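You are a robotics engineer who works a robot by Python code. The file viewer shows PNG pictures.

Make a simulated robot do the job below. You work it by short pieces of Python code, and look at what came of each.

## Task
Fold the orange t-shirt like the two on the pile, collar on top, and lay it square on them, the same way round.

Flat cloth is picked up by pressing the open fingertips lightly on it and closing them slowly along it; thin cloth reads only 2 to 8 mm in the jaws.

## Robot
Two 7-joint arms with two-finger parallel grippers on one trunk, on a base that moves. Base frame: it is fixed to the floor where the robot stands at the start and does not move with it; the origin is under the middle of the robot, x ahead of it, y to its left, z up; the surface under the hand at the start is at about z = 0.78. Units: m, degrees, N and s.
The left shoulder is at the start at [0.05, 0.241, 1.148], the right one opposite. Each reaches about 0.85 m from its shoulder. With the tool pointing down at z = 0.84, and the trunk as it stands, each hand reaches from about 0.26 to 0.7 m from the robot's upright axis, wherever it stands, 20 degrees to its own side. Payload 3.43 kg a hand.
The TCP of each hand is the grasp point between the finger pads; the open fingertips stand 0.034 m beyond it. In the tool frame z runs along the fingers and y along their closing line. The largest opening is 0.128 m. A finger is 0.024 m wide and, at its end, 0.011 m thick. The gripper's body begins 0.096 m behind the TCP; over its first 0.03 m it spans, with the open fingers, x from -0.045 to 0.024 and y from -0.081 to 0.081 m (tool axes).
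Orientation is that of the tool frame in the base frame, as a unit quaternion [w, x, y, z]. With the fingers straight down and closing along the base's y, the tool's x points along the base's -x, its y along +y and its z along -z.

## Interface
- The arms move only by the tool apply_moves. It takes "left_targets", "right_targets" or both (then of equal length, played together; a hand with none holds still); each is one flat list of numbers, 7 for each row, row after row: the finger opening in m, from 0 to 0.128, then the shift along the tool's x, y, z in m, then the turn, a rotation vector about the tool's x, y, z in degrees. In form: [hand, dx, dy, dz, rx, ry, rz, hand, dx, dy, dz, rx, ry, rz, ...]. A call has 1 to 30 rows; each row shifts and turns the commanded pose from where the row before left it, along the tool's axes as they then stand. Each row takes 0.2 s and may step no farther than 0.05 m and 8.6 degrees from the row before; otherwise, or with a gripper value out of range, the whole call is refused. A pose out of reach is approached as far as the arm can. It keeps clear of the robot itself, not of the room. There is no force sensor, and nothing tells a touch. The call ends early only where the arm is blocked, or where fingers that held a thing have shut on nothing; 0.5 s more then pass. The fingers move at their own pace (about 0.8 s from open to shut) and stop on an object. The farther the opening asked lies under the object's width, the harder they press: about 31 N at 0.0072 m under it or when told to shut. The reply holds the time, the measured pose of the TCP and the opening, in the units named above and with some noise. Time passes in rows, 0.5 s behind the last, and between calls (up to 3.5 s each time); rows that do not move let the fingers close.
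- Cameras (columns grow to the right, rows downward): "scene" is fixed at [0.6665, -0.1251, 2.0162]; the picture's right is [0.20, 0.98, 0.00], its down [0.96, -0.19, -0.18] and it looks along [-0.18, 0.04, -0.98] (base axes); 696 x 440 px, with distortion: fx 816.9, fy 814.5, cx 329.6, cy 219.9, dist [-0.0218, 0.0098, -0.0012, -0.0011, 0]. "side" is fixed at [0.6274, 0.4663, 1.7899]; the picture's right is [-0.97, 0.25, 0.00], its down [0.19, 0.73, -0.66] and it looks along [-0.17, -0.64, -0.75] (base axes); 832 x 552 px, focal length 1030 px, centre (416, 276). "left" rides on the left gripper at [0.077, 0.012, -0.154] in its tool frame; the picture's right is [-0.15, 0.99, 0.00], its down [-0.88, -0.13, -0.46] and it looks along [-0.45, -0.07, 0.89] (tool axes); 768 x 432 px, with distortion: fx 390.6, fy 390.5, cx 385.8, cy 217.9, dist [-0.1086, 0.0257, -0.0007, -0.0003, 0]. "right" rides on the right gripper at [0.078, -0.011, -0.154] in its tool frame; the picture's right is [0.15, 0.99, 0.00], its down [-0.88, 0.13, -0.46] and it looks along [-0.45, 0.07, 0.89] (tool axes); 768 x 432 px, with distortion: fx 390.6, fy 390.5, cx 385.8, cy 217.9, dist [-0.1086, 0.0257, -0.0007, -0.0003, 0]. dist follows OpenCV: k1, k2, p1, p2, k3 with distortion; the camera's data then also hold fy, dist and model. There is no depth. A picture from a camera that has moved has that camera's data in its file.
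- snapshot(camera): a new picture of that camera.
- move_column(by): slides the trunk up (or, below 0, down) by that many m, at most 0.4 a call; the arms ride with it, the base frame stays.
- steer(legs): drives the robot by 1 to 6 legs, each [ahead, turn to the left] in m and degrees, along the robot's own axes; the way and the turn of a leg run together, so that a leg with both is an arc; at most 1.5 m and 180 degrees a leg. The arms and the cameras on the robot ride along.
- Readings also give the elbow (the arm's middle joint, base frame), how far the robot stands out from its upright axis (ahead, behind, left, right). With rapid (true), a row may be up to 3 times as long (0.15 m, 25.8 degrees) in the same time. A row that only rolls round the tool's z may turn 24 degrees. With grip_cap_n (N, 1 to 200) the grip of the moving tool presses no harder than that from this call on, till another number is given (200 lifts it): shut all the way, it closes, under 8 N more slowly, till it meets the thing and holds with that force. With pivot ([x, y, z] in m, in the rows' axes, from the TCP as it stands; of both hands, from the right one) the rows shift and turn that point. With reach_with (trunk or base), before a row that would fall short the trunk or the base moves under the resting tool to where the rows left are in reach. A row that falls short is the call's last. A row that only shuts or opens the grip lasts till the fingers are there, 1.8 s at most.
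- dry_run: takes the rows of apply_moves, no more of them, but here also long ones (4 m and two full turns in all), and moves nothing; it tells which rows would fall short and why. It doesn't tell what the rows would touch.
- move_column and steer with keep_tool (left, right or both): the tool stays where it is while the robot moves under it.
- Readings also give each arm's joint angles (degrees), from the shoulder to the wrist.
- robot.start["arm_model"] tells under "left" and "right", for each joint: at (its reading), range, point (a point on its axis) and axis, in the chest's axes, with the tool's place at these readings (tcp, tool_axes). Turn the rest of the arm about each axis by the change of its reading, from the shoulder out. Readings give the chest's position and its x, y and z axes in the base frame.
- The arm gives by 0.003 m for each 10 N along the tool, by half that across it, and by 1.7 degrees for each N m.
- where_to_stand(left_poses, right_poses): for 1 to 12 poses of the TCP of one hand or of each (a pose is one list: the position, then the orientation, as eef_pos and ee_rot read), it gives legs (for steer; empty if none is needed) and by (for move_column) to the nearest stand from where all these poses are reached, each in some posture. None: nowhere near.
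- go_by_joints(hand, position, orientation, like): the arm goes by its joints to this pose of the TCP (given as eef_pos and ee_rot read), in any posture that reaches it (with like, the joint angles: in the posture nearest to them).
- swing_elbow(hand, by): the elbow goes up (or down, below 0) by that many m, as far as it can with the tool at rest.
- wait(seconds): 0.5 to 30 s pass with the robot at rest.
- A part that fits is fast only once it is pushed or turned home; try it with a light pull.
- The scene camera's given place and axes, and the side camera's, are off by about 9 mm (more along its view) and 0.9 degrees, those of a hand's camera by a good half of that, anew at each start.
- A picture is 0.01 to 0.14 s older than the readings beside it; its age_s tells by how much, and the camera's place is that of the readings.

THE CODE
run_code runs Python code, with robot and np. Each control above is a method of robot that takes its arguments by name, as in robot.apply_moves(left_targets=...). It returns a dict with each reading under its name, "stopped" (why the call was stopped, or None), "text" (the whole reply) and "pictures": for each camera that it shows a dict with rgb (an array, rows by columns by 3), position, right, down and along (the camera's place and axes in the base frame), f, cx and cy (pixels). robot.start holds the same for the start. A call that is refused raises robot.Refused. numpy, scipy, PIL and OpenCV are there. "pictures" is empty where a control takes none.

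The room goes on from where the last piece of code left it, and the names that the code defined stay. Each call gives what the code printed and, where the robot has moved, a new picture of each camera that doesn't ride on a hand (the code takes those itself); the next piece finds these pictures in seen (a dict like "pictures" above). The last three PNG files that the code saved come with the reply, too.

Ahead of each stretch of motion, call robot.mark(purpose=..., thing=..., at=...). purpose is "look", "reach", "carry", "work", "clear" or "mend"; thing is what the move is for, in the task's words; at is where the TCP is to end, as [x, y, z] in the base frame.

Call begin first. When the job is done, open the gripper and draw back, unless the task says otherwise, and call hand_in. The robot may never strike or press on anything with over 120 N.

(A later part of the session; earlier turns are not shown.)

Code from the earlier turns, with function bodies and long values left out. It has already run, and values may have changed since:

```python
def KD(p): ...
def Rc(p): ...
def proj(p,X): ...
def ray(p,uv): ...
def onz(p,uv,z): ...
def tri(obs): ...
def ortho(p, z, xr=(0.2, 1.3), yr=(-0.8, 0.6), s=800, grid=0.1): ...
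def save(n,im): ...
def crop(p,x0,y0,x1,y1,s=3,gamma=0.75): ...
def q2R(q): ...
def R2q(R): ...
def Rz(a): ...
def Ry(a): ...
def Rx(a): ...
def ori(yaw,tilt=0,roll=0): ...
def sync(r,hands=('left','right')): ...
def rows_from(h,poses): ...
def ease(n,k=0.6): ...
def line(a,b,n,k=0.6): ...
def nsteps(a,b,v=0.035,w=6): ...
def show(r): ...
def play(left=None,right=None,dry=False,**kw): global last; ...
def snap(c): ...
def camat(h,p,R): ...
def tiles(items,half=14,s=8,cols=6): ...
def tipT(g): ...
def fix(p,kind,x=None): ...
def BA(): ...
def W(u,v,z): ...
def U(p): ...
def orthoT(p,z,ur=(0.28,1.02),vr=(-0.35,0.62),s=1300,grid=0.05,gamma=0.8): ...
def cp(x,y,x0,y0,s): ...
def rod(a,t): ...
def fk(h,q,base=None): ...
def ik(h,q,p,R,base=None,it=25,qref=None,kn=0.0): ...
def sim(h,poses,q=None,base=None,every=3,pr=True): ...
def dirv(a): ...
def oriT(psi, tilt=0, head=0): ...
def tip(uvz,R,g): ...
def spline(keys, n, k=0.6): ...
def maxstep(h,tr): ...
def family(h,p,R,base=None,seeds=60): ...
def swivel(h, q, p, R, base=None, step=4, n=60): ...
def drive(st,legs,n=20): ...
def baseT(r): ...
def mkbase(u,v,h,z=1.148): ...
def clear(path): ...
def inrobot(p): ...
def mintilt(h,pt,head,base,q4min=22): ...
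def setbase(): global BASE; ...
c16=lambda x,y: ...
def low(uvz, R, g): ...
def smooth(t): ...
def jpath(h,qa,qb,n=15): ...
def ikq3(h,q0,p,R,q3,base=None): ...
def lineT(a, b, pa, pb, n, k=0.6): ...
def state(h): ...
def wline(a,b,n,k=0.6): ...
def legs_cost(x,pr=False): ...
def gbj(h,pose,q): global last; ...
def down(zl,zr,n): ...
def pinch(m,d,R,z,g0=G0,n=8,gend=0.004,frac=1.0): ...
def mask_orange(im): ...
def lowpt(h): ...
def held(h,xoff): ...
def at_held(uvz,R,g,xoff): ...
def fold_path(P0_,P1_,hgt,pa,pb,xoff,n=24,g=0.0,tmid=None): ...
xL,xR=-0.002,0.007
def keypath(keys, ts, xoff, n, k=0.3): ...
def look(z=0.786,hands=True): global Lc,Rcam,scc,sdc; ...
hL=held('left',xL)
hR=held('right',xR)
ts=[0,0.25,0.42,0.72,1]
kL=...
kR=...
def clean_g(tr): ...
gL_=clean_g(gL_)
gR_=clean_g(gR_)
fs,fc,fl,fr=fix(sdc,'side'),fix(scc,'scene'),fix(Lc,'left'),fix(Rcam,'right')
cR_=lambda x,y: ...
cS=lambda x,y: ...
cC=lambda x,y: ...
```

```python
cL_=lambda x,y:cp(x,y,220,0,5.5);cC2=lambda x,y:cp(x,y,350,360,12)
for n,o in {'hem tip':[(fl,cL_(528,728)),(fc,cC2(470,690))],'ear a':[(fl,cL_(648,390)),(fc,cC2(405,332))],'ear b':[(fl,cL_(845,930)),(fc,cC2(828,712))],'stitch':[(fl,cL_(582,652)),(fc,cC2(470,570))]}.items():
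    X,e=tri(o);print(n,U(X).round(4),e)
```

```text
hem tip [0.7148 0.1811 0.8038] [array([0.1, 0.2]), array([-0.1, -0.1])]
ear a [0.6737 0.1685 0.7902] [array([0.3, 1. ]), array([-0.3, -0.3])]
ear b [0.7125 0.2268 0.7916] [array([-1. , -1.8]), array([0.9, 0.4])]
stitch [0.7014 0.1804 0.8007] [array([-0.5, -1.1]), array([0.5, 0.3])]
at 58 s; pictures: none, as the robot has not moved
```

```python
dLe=dirv(145);dRe=dirv(210)           # direction in which the moving finger travels
sL=np.array([0.6865,0.2015,0]);sR=np.array([0.6295,-0.1495,0])   # faces of the fingers that stay
GL=0.044;GR=0.048
mLe=sL-dLe*GL/2;mRe=sR-dRe*GR/2
aL=(55,8,-35);aR=(120,8,-60)
hL=held('left',0);hR=held('right',0)
kL=[[*hL,45,30,-38,0.03],[mLe[0]-0.003,mLe[1]+0.004,0.835,*aL,GL],[mLe[0],mLe[1],0.7895,*aL,GL]]
kR=[[*hR,138,20,-55,0.03],[mRe[0]-0.002,mRe[1],0.835,*aR,GR],[mRe[0],mRe[1],0.7935,*aR,GR]]
tL=keypath(kL,[0,0.6,1],0,10,0.5);tR=keypath(kR,[0,0.6,1],0,10,0.5)
oL=sim('left',tL,every=10);oR=sim('right',tR,every=5)
r=play(left=tL,right=tR,dry=True)
if 'every row' in r['text'] and min(U(x[2][3])[1] for x in oR)>-0.325:
    robot.mark(purpose="mend",thing="far fold of the orange t-shirt",at=tR[-1][0].tolist())
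    r=play(left=tL,right=tR)
    Lc=snap('left');Rcam=snap('right')
    save('l.png',crop(Lc,200,50,560,330,3.3,0.8));save('r.png',crop(Rcam,200,50,560,330,3.3,0.75))
```

```text
l 9 tcp [0.701 0.192 0.823] q [  84.   -5. -101.   38.  -85.   71.  -90.] elb [0.42 0.36 1.11] wr [0.67 0.21 1.06] 
r 4 tcp [ 0.643 -0.133  0.874] q [ 71.  51. -70.  93.  70. -97. -74.] elb [ 0.41 -0.31  1.09] wr [ 0.63 -0.1   1.11] 
r 9 tcp [ 0.648 -0.133  0.827] q [ 67.  50. -72.  90.  68. -92. -74.] elb [ 0.41 -0.31  1.07] wr [ 0.63 -0.1   1.06] 
every row is in reach
t 60.6 stopped None base [0.132, 0.0856, -10.6] chest [0.1307, 0.0845, 1.148]
  left [ 0.7256 -0.042   0.8222] err mm [ 0.4 -0.1 -1. ] deg [-0.  -0.1  0.2] gap 0.0437 q [84.0, -5.0, -100.8, 38.1, -85.8, 70.8, -89.5] elb [0.515, 0.21, 1.112]
  right [ 0.5708 -0.3339  0.8275] err mm [-0.7 -0.8  0.3] deg [-0.1  0.1 -0. ] gap 0.0477 q [66.1, 50.1, -71.5, 90.1, 67.2, -92.0, -74.6] elb [0.288, -0.42, 1.068]
at 61 s; pictures: scene, side, l.png, r.png
```

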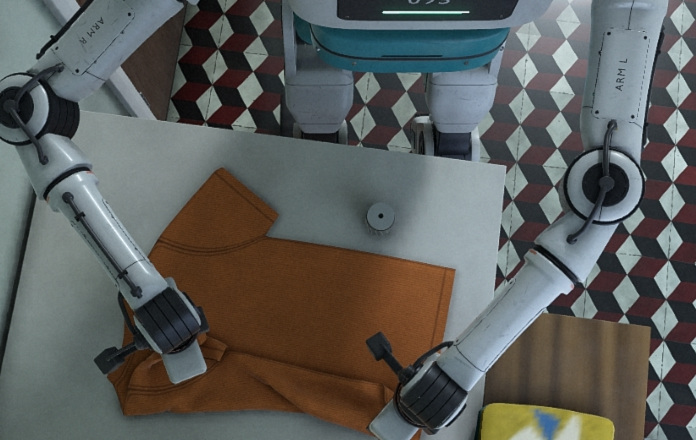

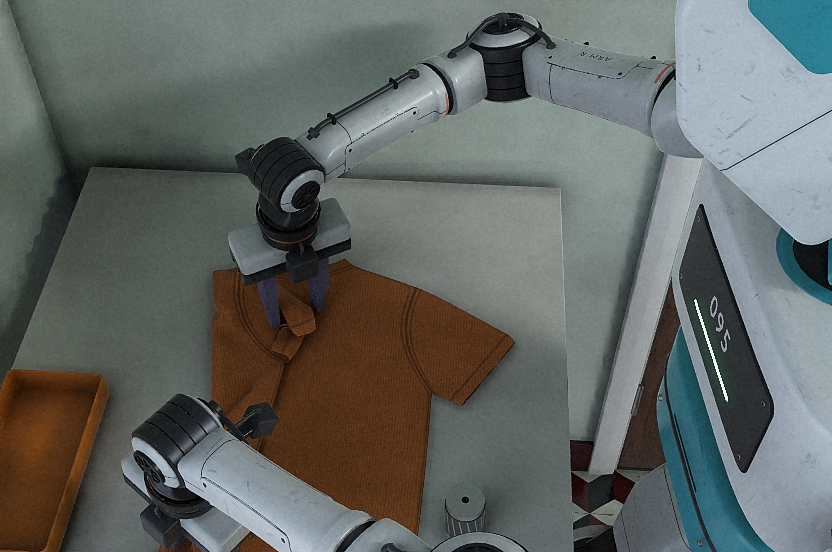

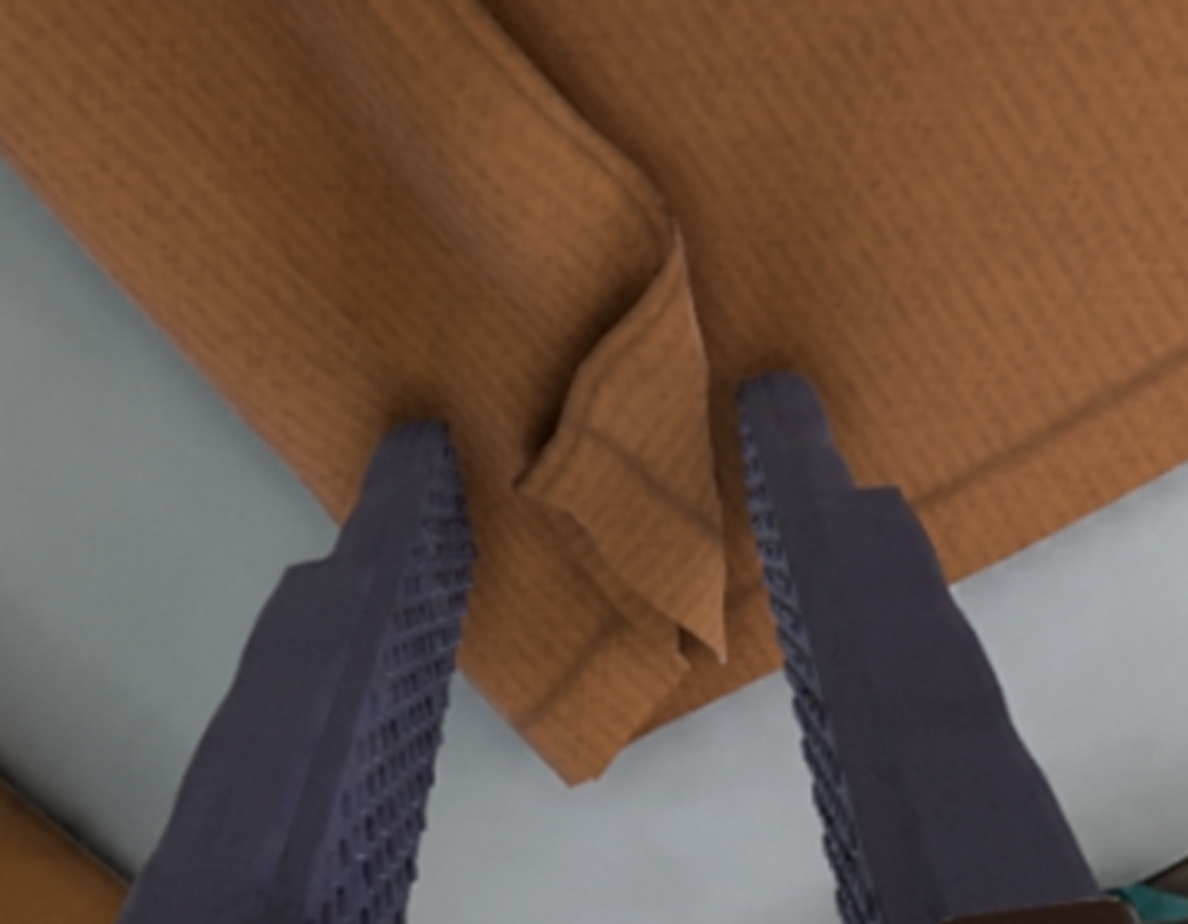

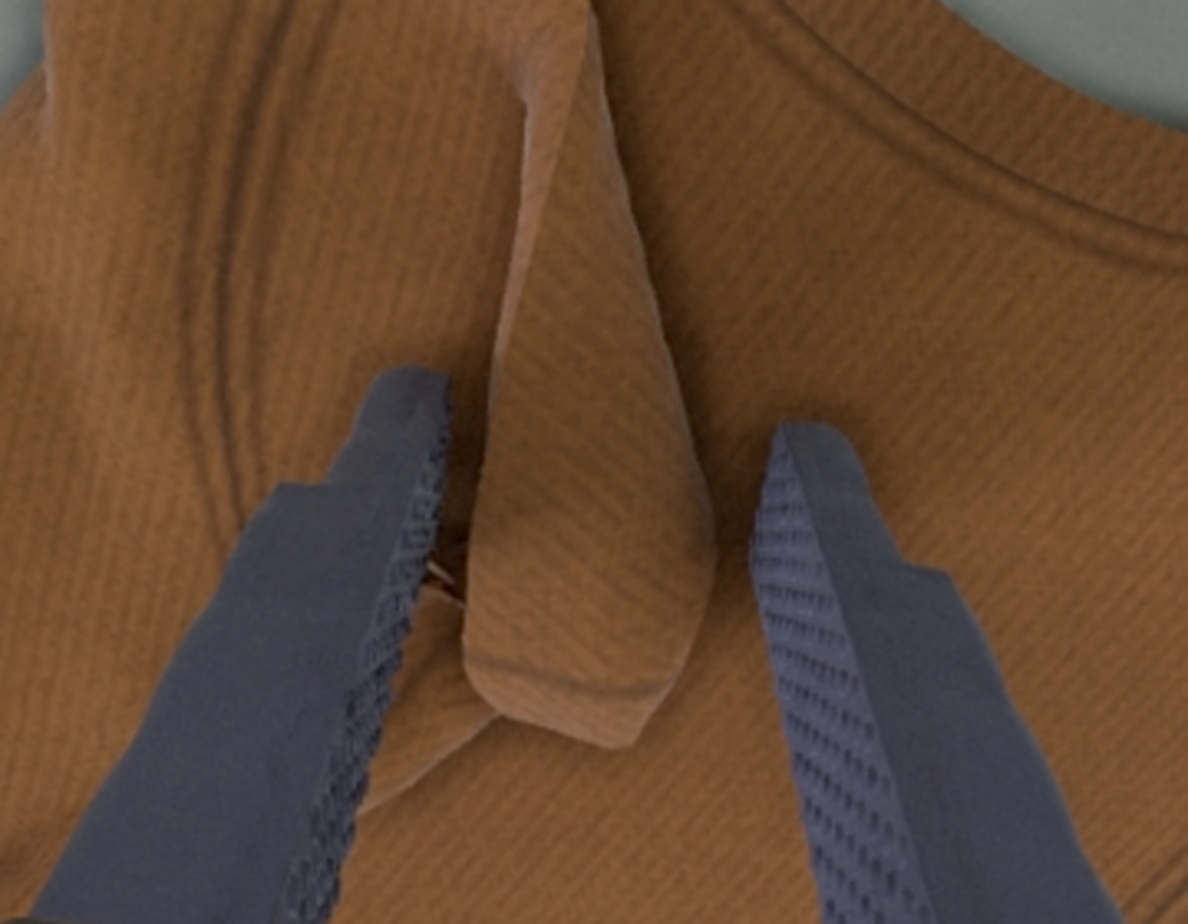

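```python
def pinch2(m,d,ang,z0,z1,g0,shift,n=7):
    gs=list(np.linspace(g0,0,n+1)[1:])+[0,0];lag=[g0]+gs[:-1];R=oriT(*ang)
    return [at_held(np.array(m)+np.array(d)*shift*(1-gl/g0)+[0,0,z0+(z1-z0)*(1-gl/g0)],R,g,0) for g,gl in zip(gs,lag)]
r=play(left=pinch2(mLe,dLe,aL,0.7895,0.799,GL,0.015),right=pinch2(mRe,dRe,aR,0.7935,0.801,GR,0.016))
Lc=snap('left');Rcam=snap('right')
save('l.png',crop(Lc,200,50,560,330,3.3,0.8));save('r.png',crop(Rcam,200,50,560,330,3.3,0.75))
```

```text
t 63.1 stopped None base [0.132, 0.0856, -10.6] chest [0.1307, 0.0845, 1.148]
  left [ 0.7173 -0.0301  0.8314] err mm [ 1.  -0.3 -1.3] deg [0.1 0.  0.2] gap 0.0037 q [85.7, -0.3, -101.2, 47.0, -86.3, 71.0, -85.4] elb [0.524, 0.235, 1.121]
  right [ 0.5553 -0.3363  0.835 ] err mm [-0.5 -0.   0.3] deg [-0.1 -0.1 -0. ] gap 0.0037 q [65.7, 53.1, -70.9, 94.4, 67.9, -92.7, -73.4] elb [0.275, -0.429, 1.071]
at 63 s; pictures: scene, side, l.png, r.png
```

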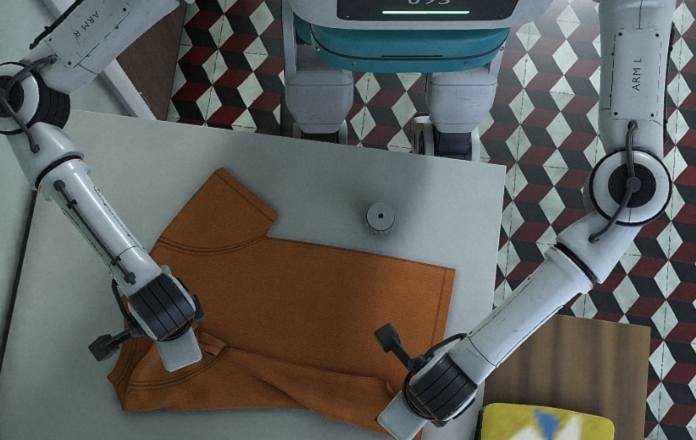

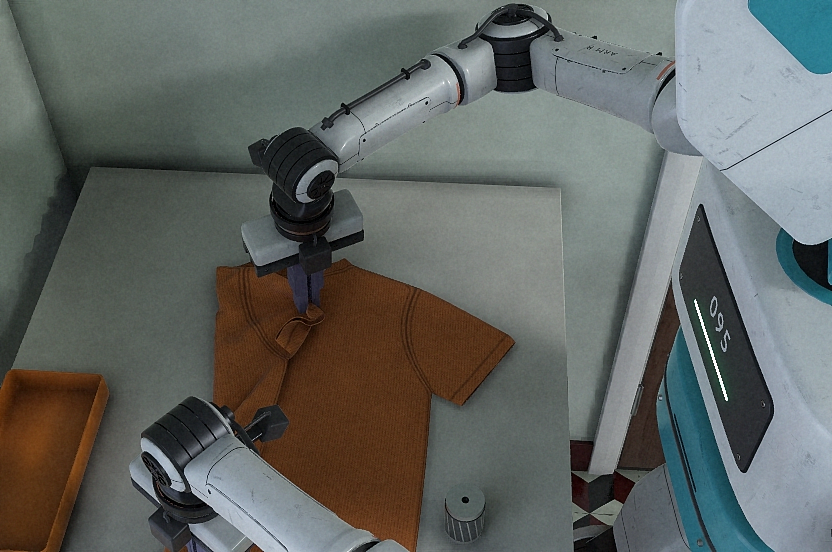

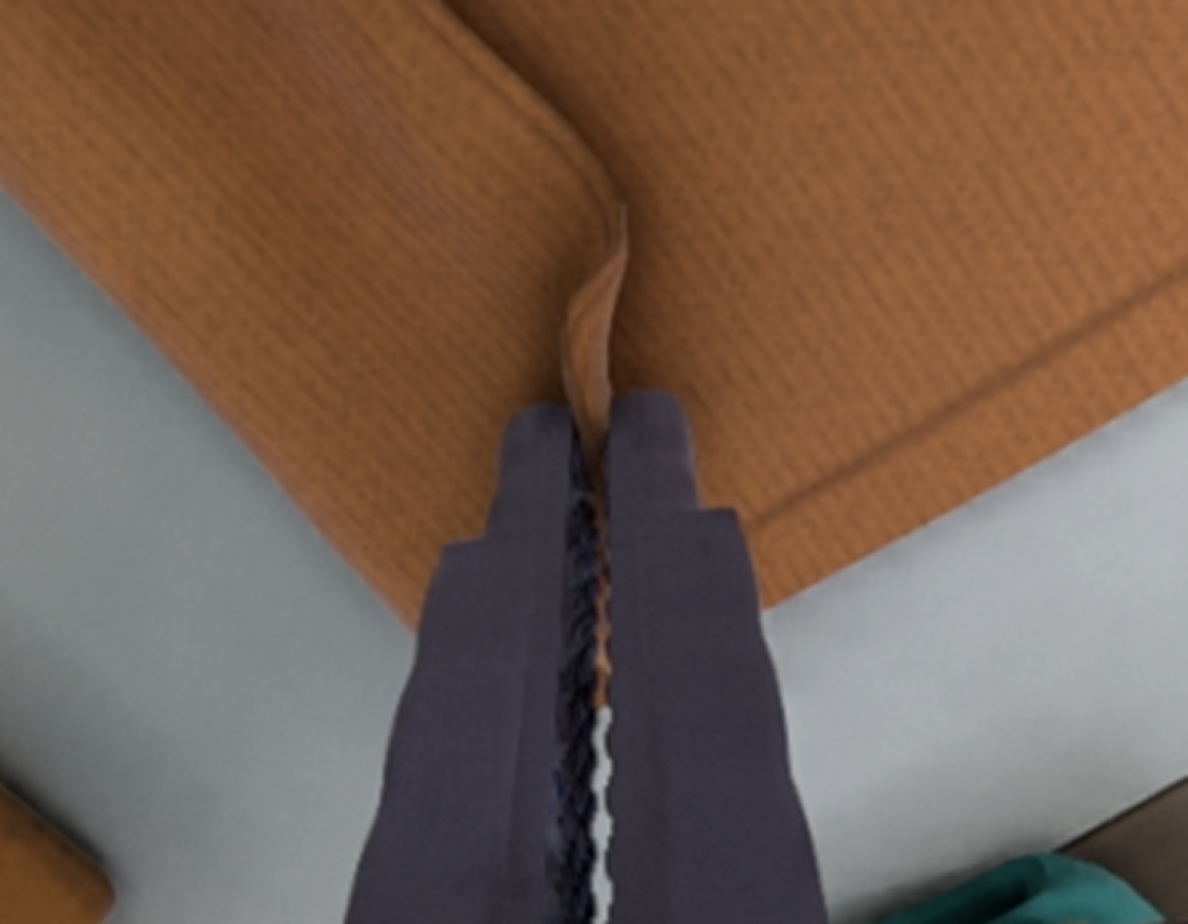

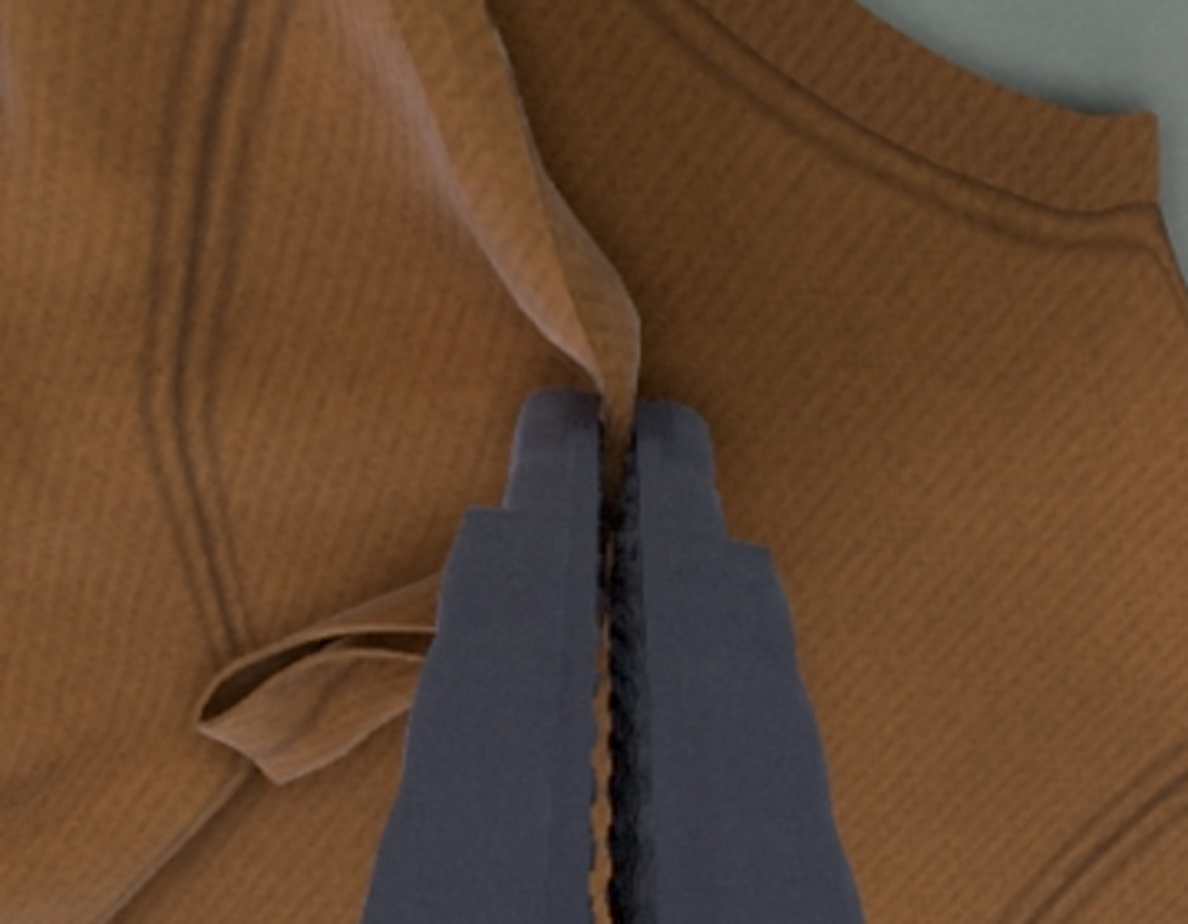

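```python
hL=held('left',0);hR=held('right',0);print(hL,hR)
kL=[[*hL,55,8,-35,0],[0.735,0.218,0.838,65,18,-25,0],[0.800,0.232,0.815,75,30,-18,0]]
kR=[[*hR,120,8,-60,0],[0.715,-0.125,0.890,112,14,-35,0],[0.815,-0.117,0.868,100,24,-15,0]]
tL=keypath(kL,[0,0.55,1],0,13,0.4);tR=keypath(kR,[0,0.55,1],0,13,0.4)
r=play(left=tL,right=tR,dry=True)
if 'every row' in r['text']:
    robot.mark(purpose="mend",thing="far fold of the orange t-shirt",at=tR[-1][0].tolist())
    r=play(left=tL,right=tR)
    kw2=dict(ur=(0.45,0.86),vr=(-0.28,0.3),s=1700,grid=0.02);look(0.783)
```

```text
[0.69223406 0.19748496 0.799     ] [ 0.6364282 -0.1455     0.801    ]
every row is in reach
t 66.4 stopped None base [0.132, 0.0856, -10.6] chest [0.1307, 0.0845, 1.1476]
  left [ 0.819  -0.0249  0.8432] err mm [ 0.4  0.2 -1.2] deg [ 0.2 -0.2  0.2] gap 0.0037 q [84.2, 5.3, -101.4, 47.1, -97.2, 48.9, -65.7] elb [0.529, 0.265, 1.112]
  right [ 0.7233 -0.3633  0.8995] err mm [-0.3 -0.1  0.4] deg [-0.1  0.  -0.1] gap 0.0033 q [74.8, 36.9, -68.4, 67.3, 55.4, -81.1, -64.3] elb [0.352, -0.376, 1.087]
at 67 s; pictures: scene, side, o1.png, l.png, r.png
```

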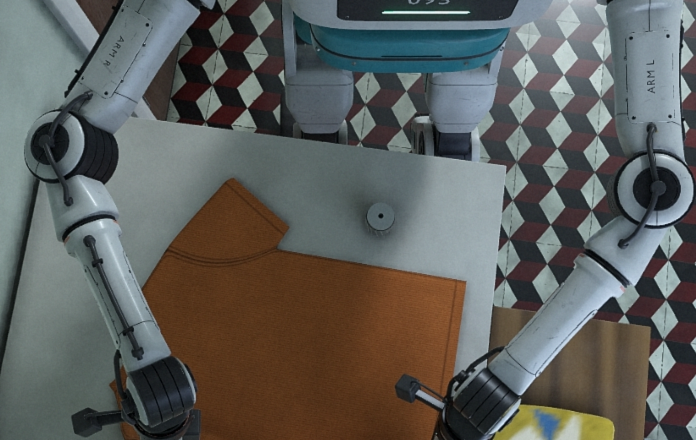

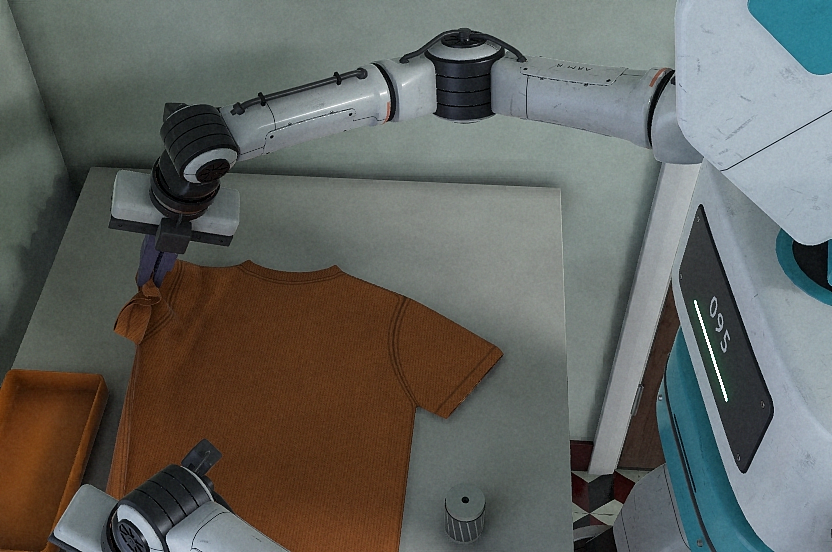

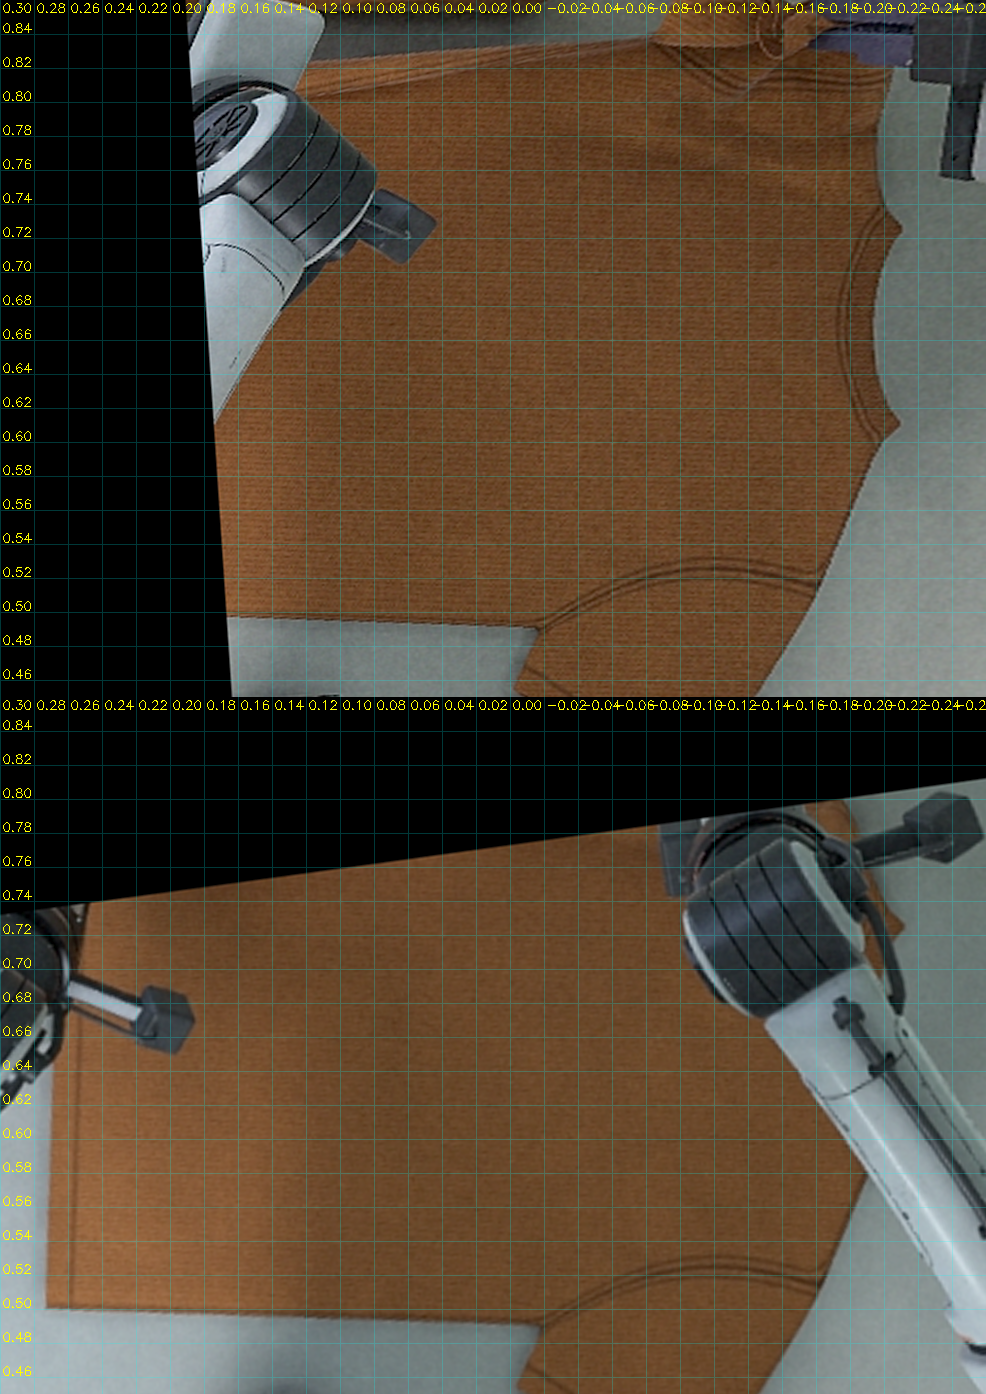

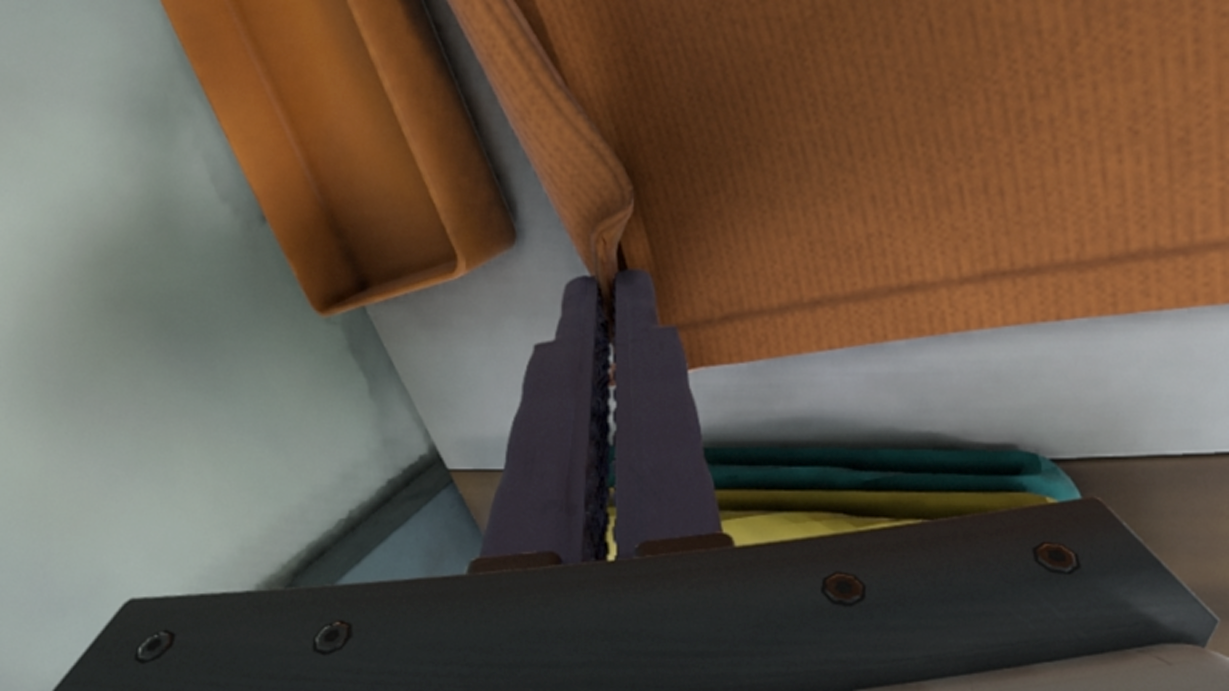

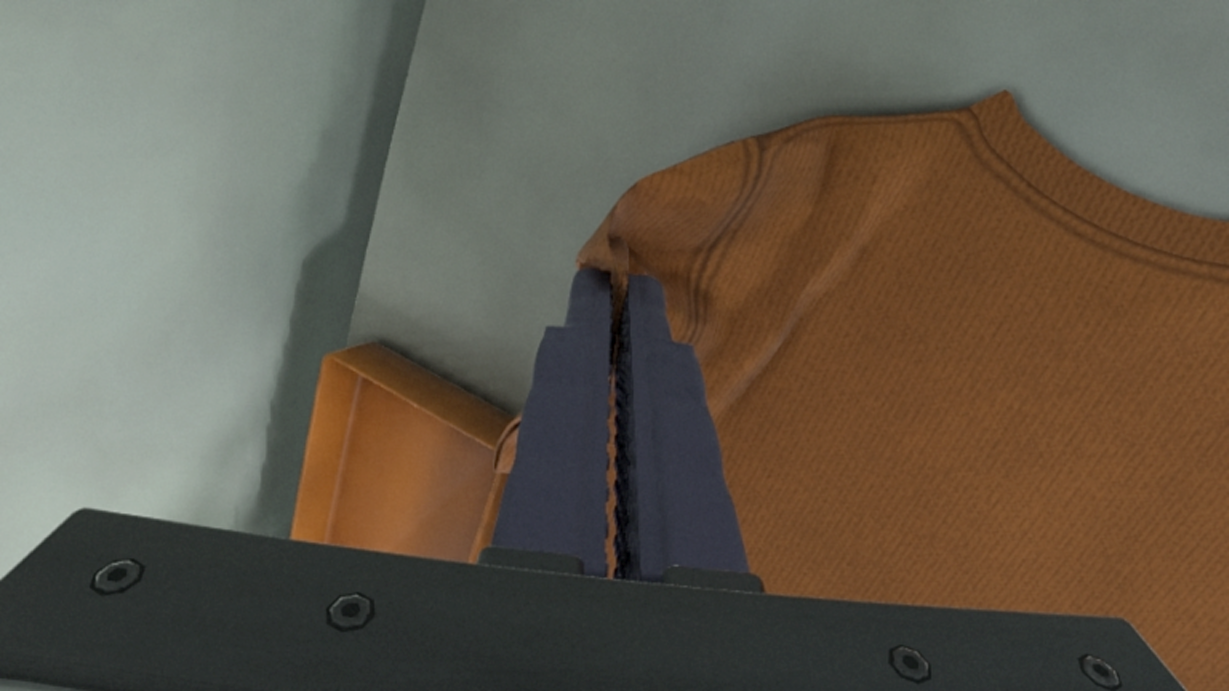

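```python
hL=held('left',0);hR=held('right',0)
ts=[0,0.28,0.64,1]
kL=[[*hL,75,30,-18,0],[0.784,0.242,0.826,65,30,-24,0],[0.761,0.244,0.814,54,33,-30,0],[0.738,0.244,0.799,45,36,-36,0]]
kR=[[*hR,100,24,-15,0],[0.768,-0.105,0.884,112,20,-15,0],[0.714,-0.102,0.850,130,16,-15,0],[0.663,-0.101,0.803,146,13,-15,0]]
tL=keypath(kL,ts,0,15,0.3);tR=keypath(kR,ts,0,15,0.3)
oR=sim('right',tR,every=5)
r=play(left=tL,right=tR,dry=True)
if 'every row' in r['text'] and min(U(x[2][3])[1] for x in oR)>-0.33:
    robot.mark(purpose="work",thing="fold the far side of the orange t-shirt in",at=tR[-1][0].tolist())
    r=play(left=tL,right=tR)
    kw2=dict(ur=(0.47,0.82),vr=(-0.26,0.3),s=1900,grid=0.02);look(0.786)
```

```text
r 4 tcp [ 0.752 -0.102  0.916] q [ 76.  42. -69.  79.  61. -88. -72.] elb [ 0.44 -0.27  1.09] wr [ 0.68 -0.08  1.14] 
r 9 tcp [ 0.698 -0.099  0.877] q [ 72.  47. -71.  90.  64. -88. -85.] elb [ 0.42 -0.29  1.08] wr [ 0.64 -0.08  1.1 ] 
r 14 tcp [ 0.656 -0.099  0.836] q [ 67.  51. -74.  97.  64. -85. -93.] elb [ 0.41 -0.31  1.07] wr [ 0.6  -0.09  1.07] 
every row is in reach
t 70.1 stopped None base [0.132, 0.0856, -10.6] chest [0.1307, 0.0845, 1.1478]
  left [0.7663 0.0121 0.8257] err mm [ 0.6 -0.1 -0.8] deg [ 0.1 -0.   0. ] gap 0.0037 q [81.7, 23.9, -101.2, 72.5, -98.7, 38.3, -89.9] elb [0.527, 0.365, 1.102]
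  right [ 0.5894 -0.3034  0.8365] err mm [-0.4 -0.4  0.4] deg [ 0.3 -0.1  0.1] gap 0.0033 q [67.7, 51.5, -74.5, 97.4, 64.3, -84.3, -93.3] elb [0.284, -0.424, 1.074]
at 70 s; pictures: scene, side, o1.png, l.png, r.png
```

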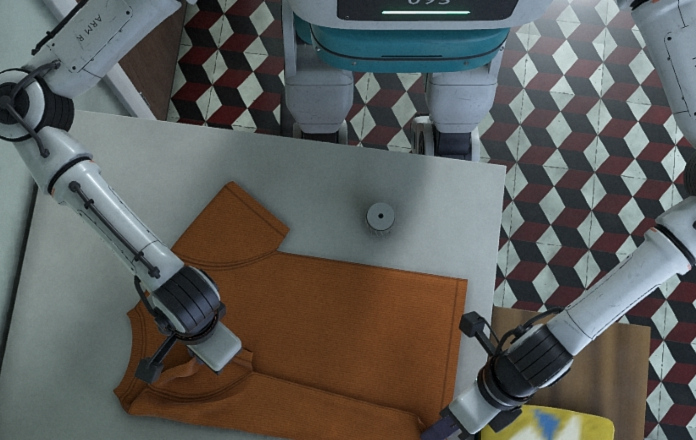

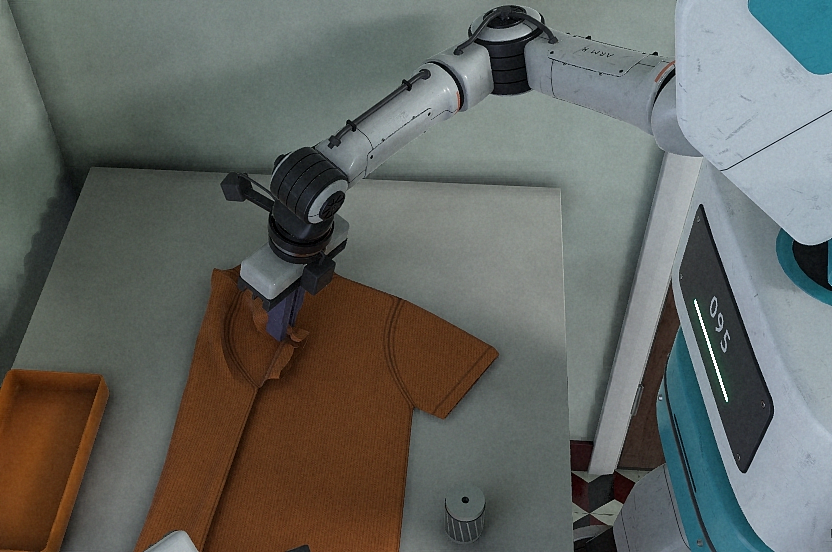

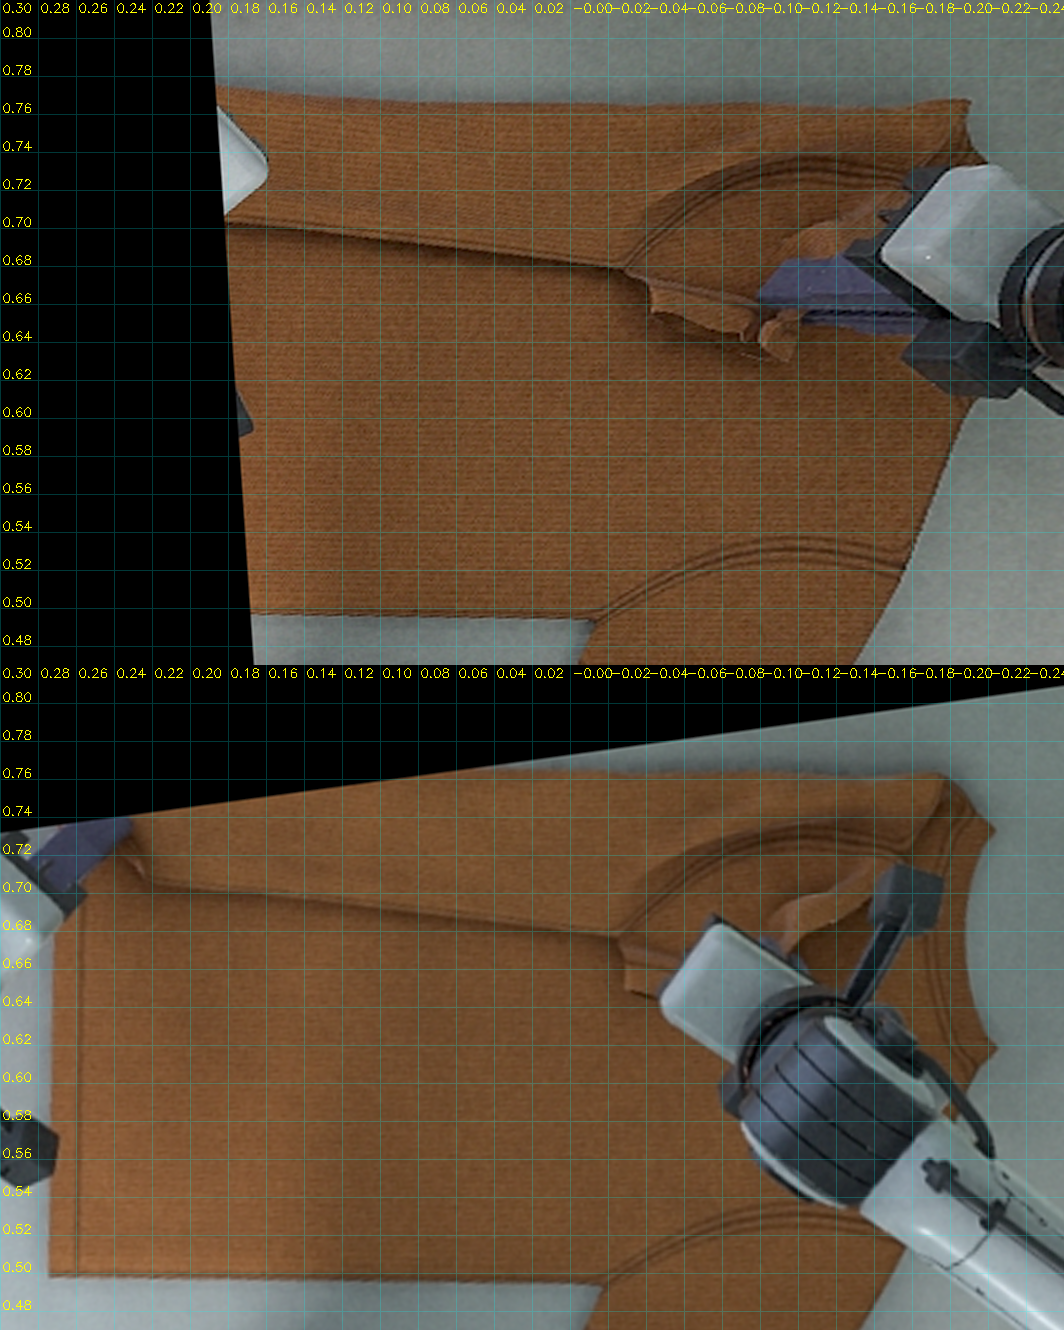

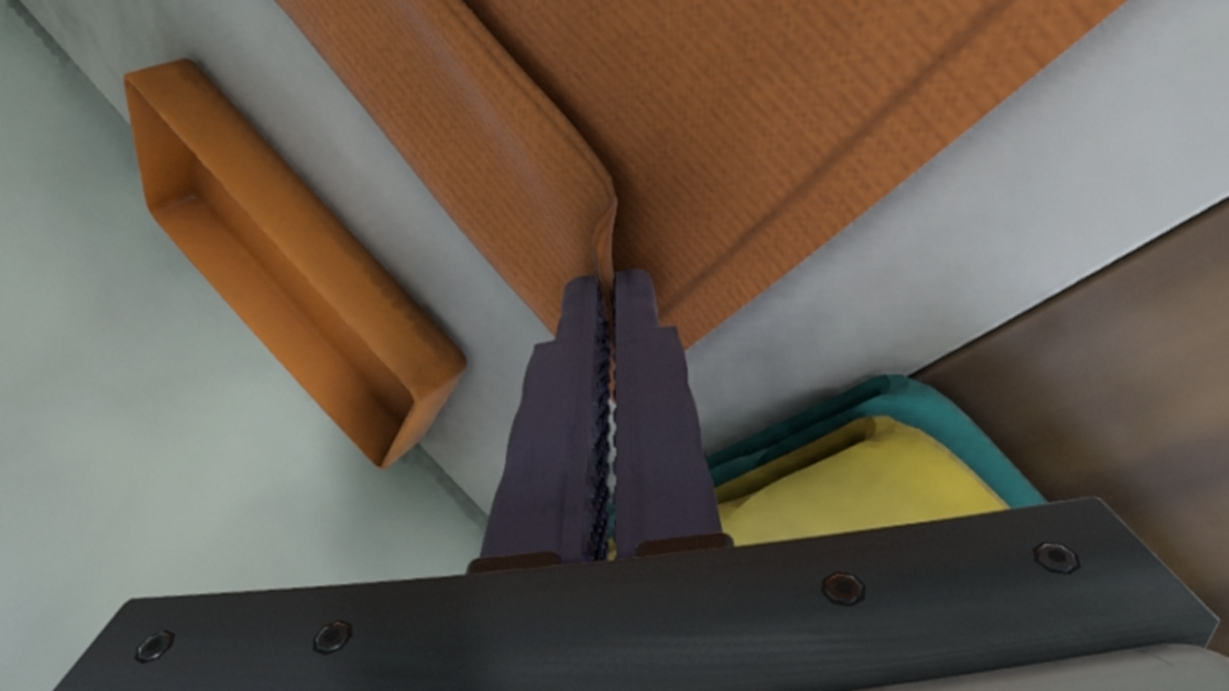

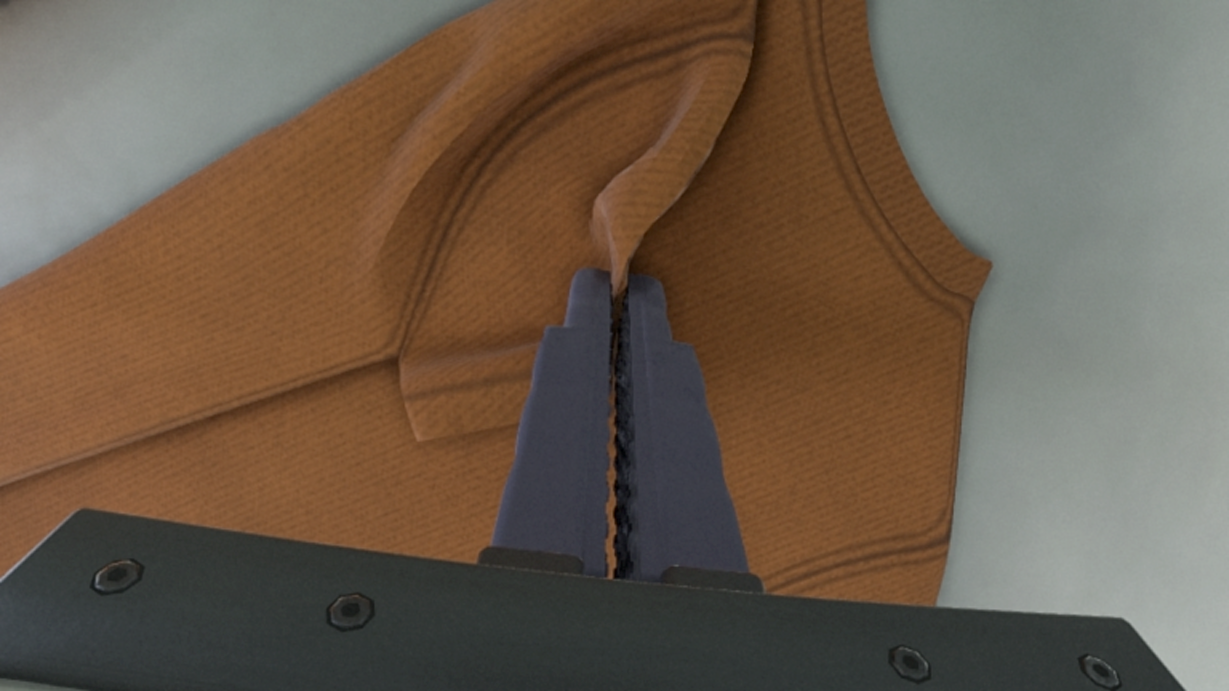

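```python
hL=held('left',0);hR=held('right',0)
aL=(45,36,-36);aR=(146,13,-15);RL_=oriT(*aL);RR_=oriT(*aR)
dl=dirv(138);dr=dirv(236)
tL=[at_held(hL+dl*s+[0,0,z],RL_,g,0) for s,z,g in [(0.004,0,0),(0.008,0.001,0.0),(0.010,0.003,0.016),(0.015,0.007,0.028),(0.021,0.012,0.034),(0.027,0.02,0.034),(0.033,0.04,0.034),(0.038,0.062,0.034)]]
tR=[at_held(hR+dr*s+[0,0,z],RR_,g,0) for s,z,g in [(0.005,0,0),(0.010,0.001,0.0),(0.012,0.002,0.016),(0.019,0.003,0.030),(0.027,0.005,0.040),(0.033,0.012,0.040),(0.034,0.035,0.040),(0.030,0.06,0.040)]]
oR=sim('right',tR,every=4)
robot.mark(purpose="clear",thing="far side of the orange t-shirt",at=tR[-1][0].tolist())
if min(U(x[2][3])[1] for x in oR)>-0.345:
    r=play(left=tL,right=tR);look(0.786)
```

```text
r 3 tcp [ 0.645 -0.115  0.839] q [ 67.  55. -74. 100.  65. -84. -93.] elb [ 0.39 -0.33  1.08] wr [ 0.59 -0.1   1.07] 
r 7 tcp [ 0.639 -0.124  0.896] q [ 72.  57. -71. 104.  70. -91. -94.] elb [ 0.39 -0.33  1.1 ] wr [ 0.59 -0.11  1.13] 
t 72.5 stopped None base [0.132, 0.0856, -10.6] chest [0.1307, 0.0844, 1.1496]
  left [0.7478 0.0451 0.8876] err mm [ 0.8 -0.2 -0.9] deg [-0.   0.1 -0. ] gap 0.0337 q [88.8, 32.9, -101.1, 85.6, -97.6, 42.8, -86.3] elb [0.518, 0.412, 1.14]
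  right [ 0.5653 -0.3212  0.8972] err mm [-0.7 -0.   1.1] deg [ 0.1 -0.2  0.1] gap 0.0396 q [71.6, 57.7, -70.6, 104.2, 69.4, -90.6, -94.3] elb [0.26, -0.442, 1.099]
at 72 s; pictures: scene, side, o1.png, l.png, r.png
```

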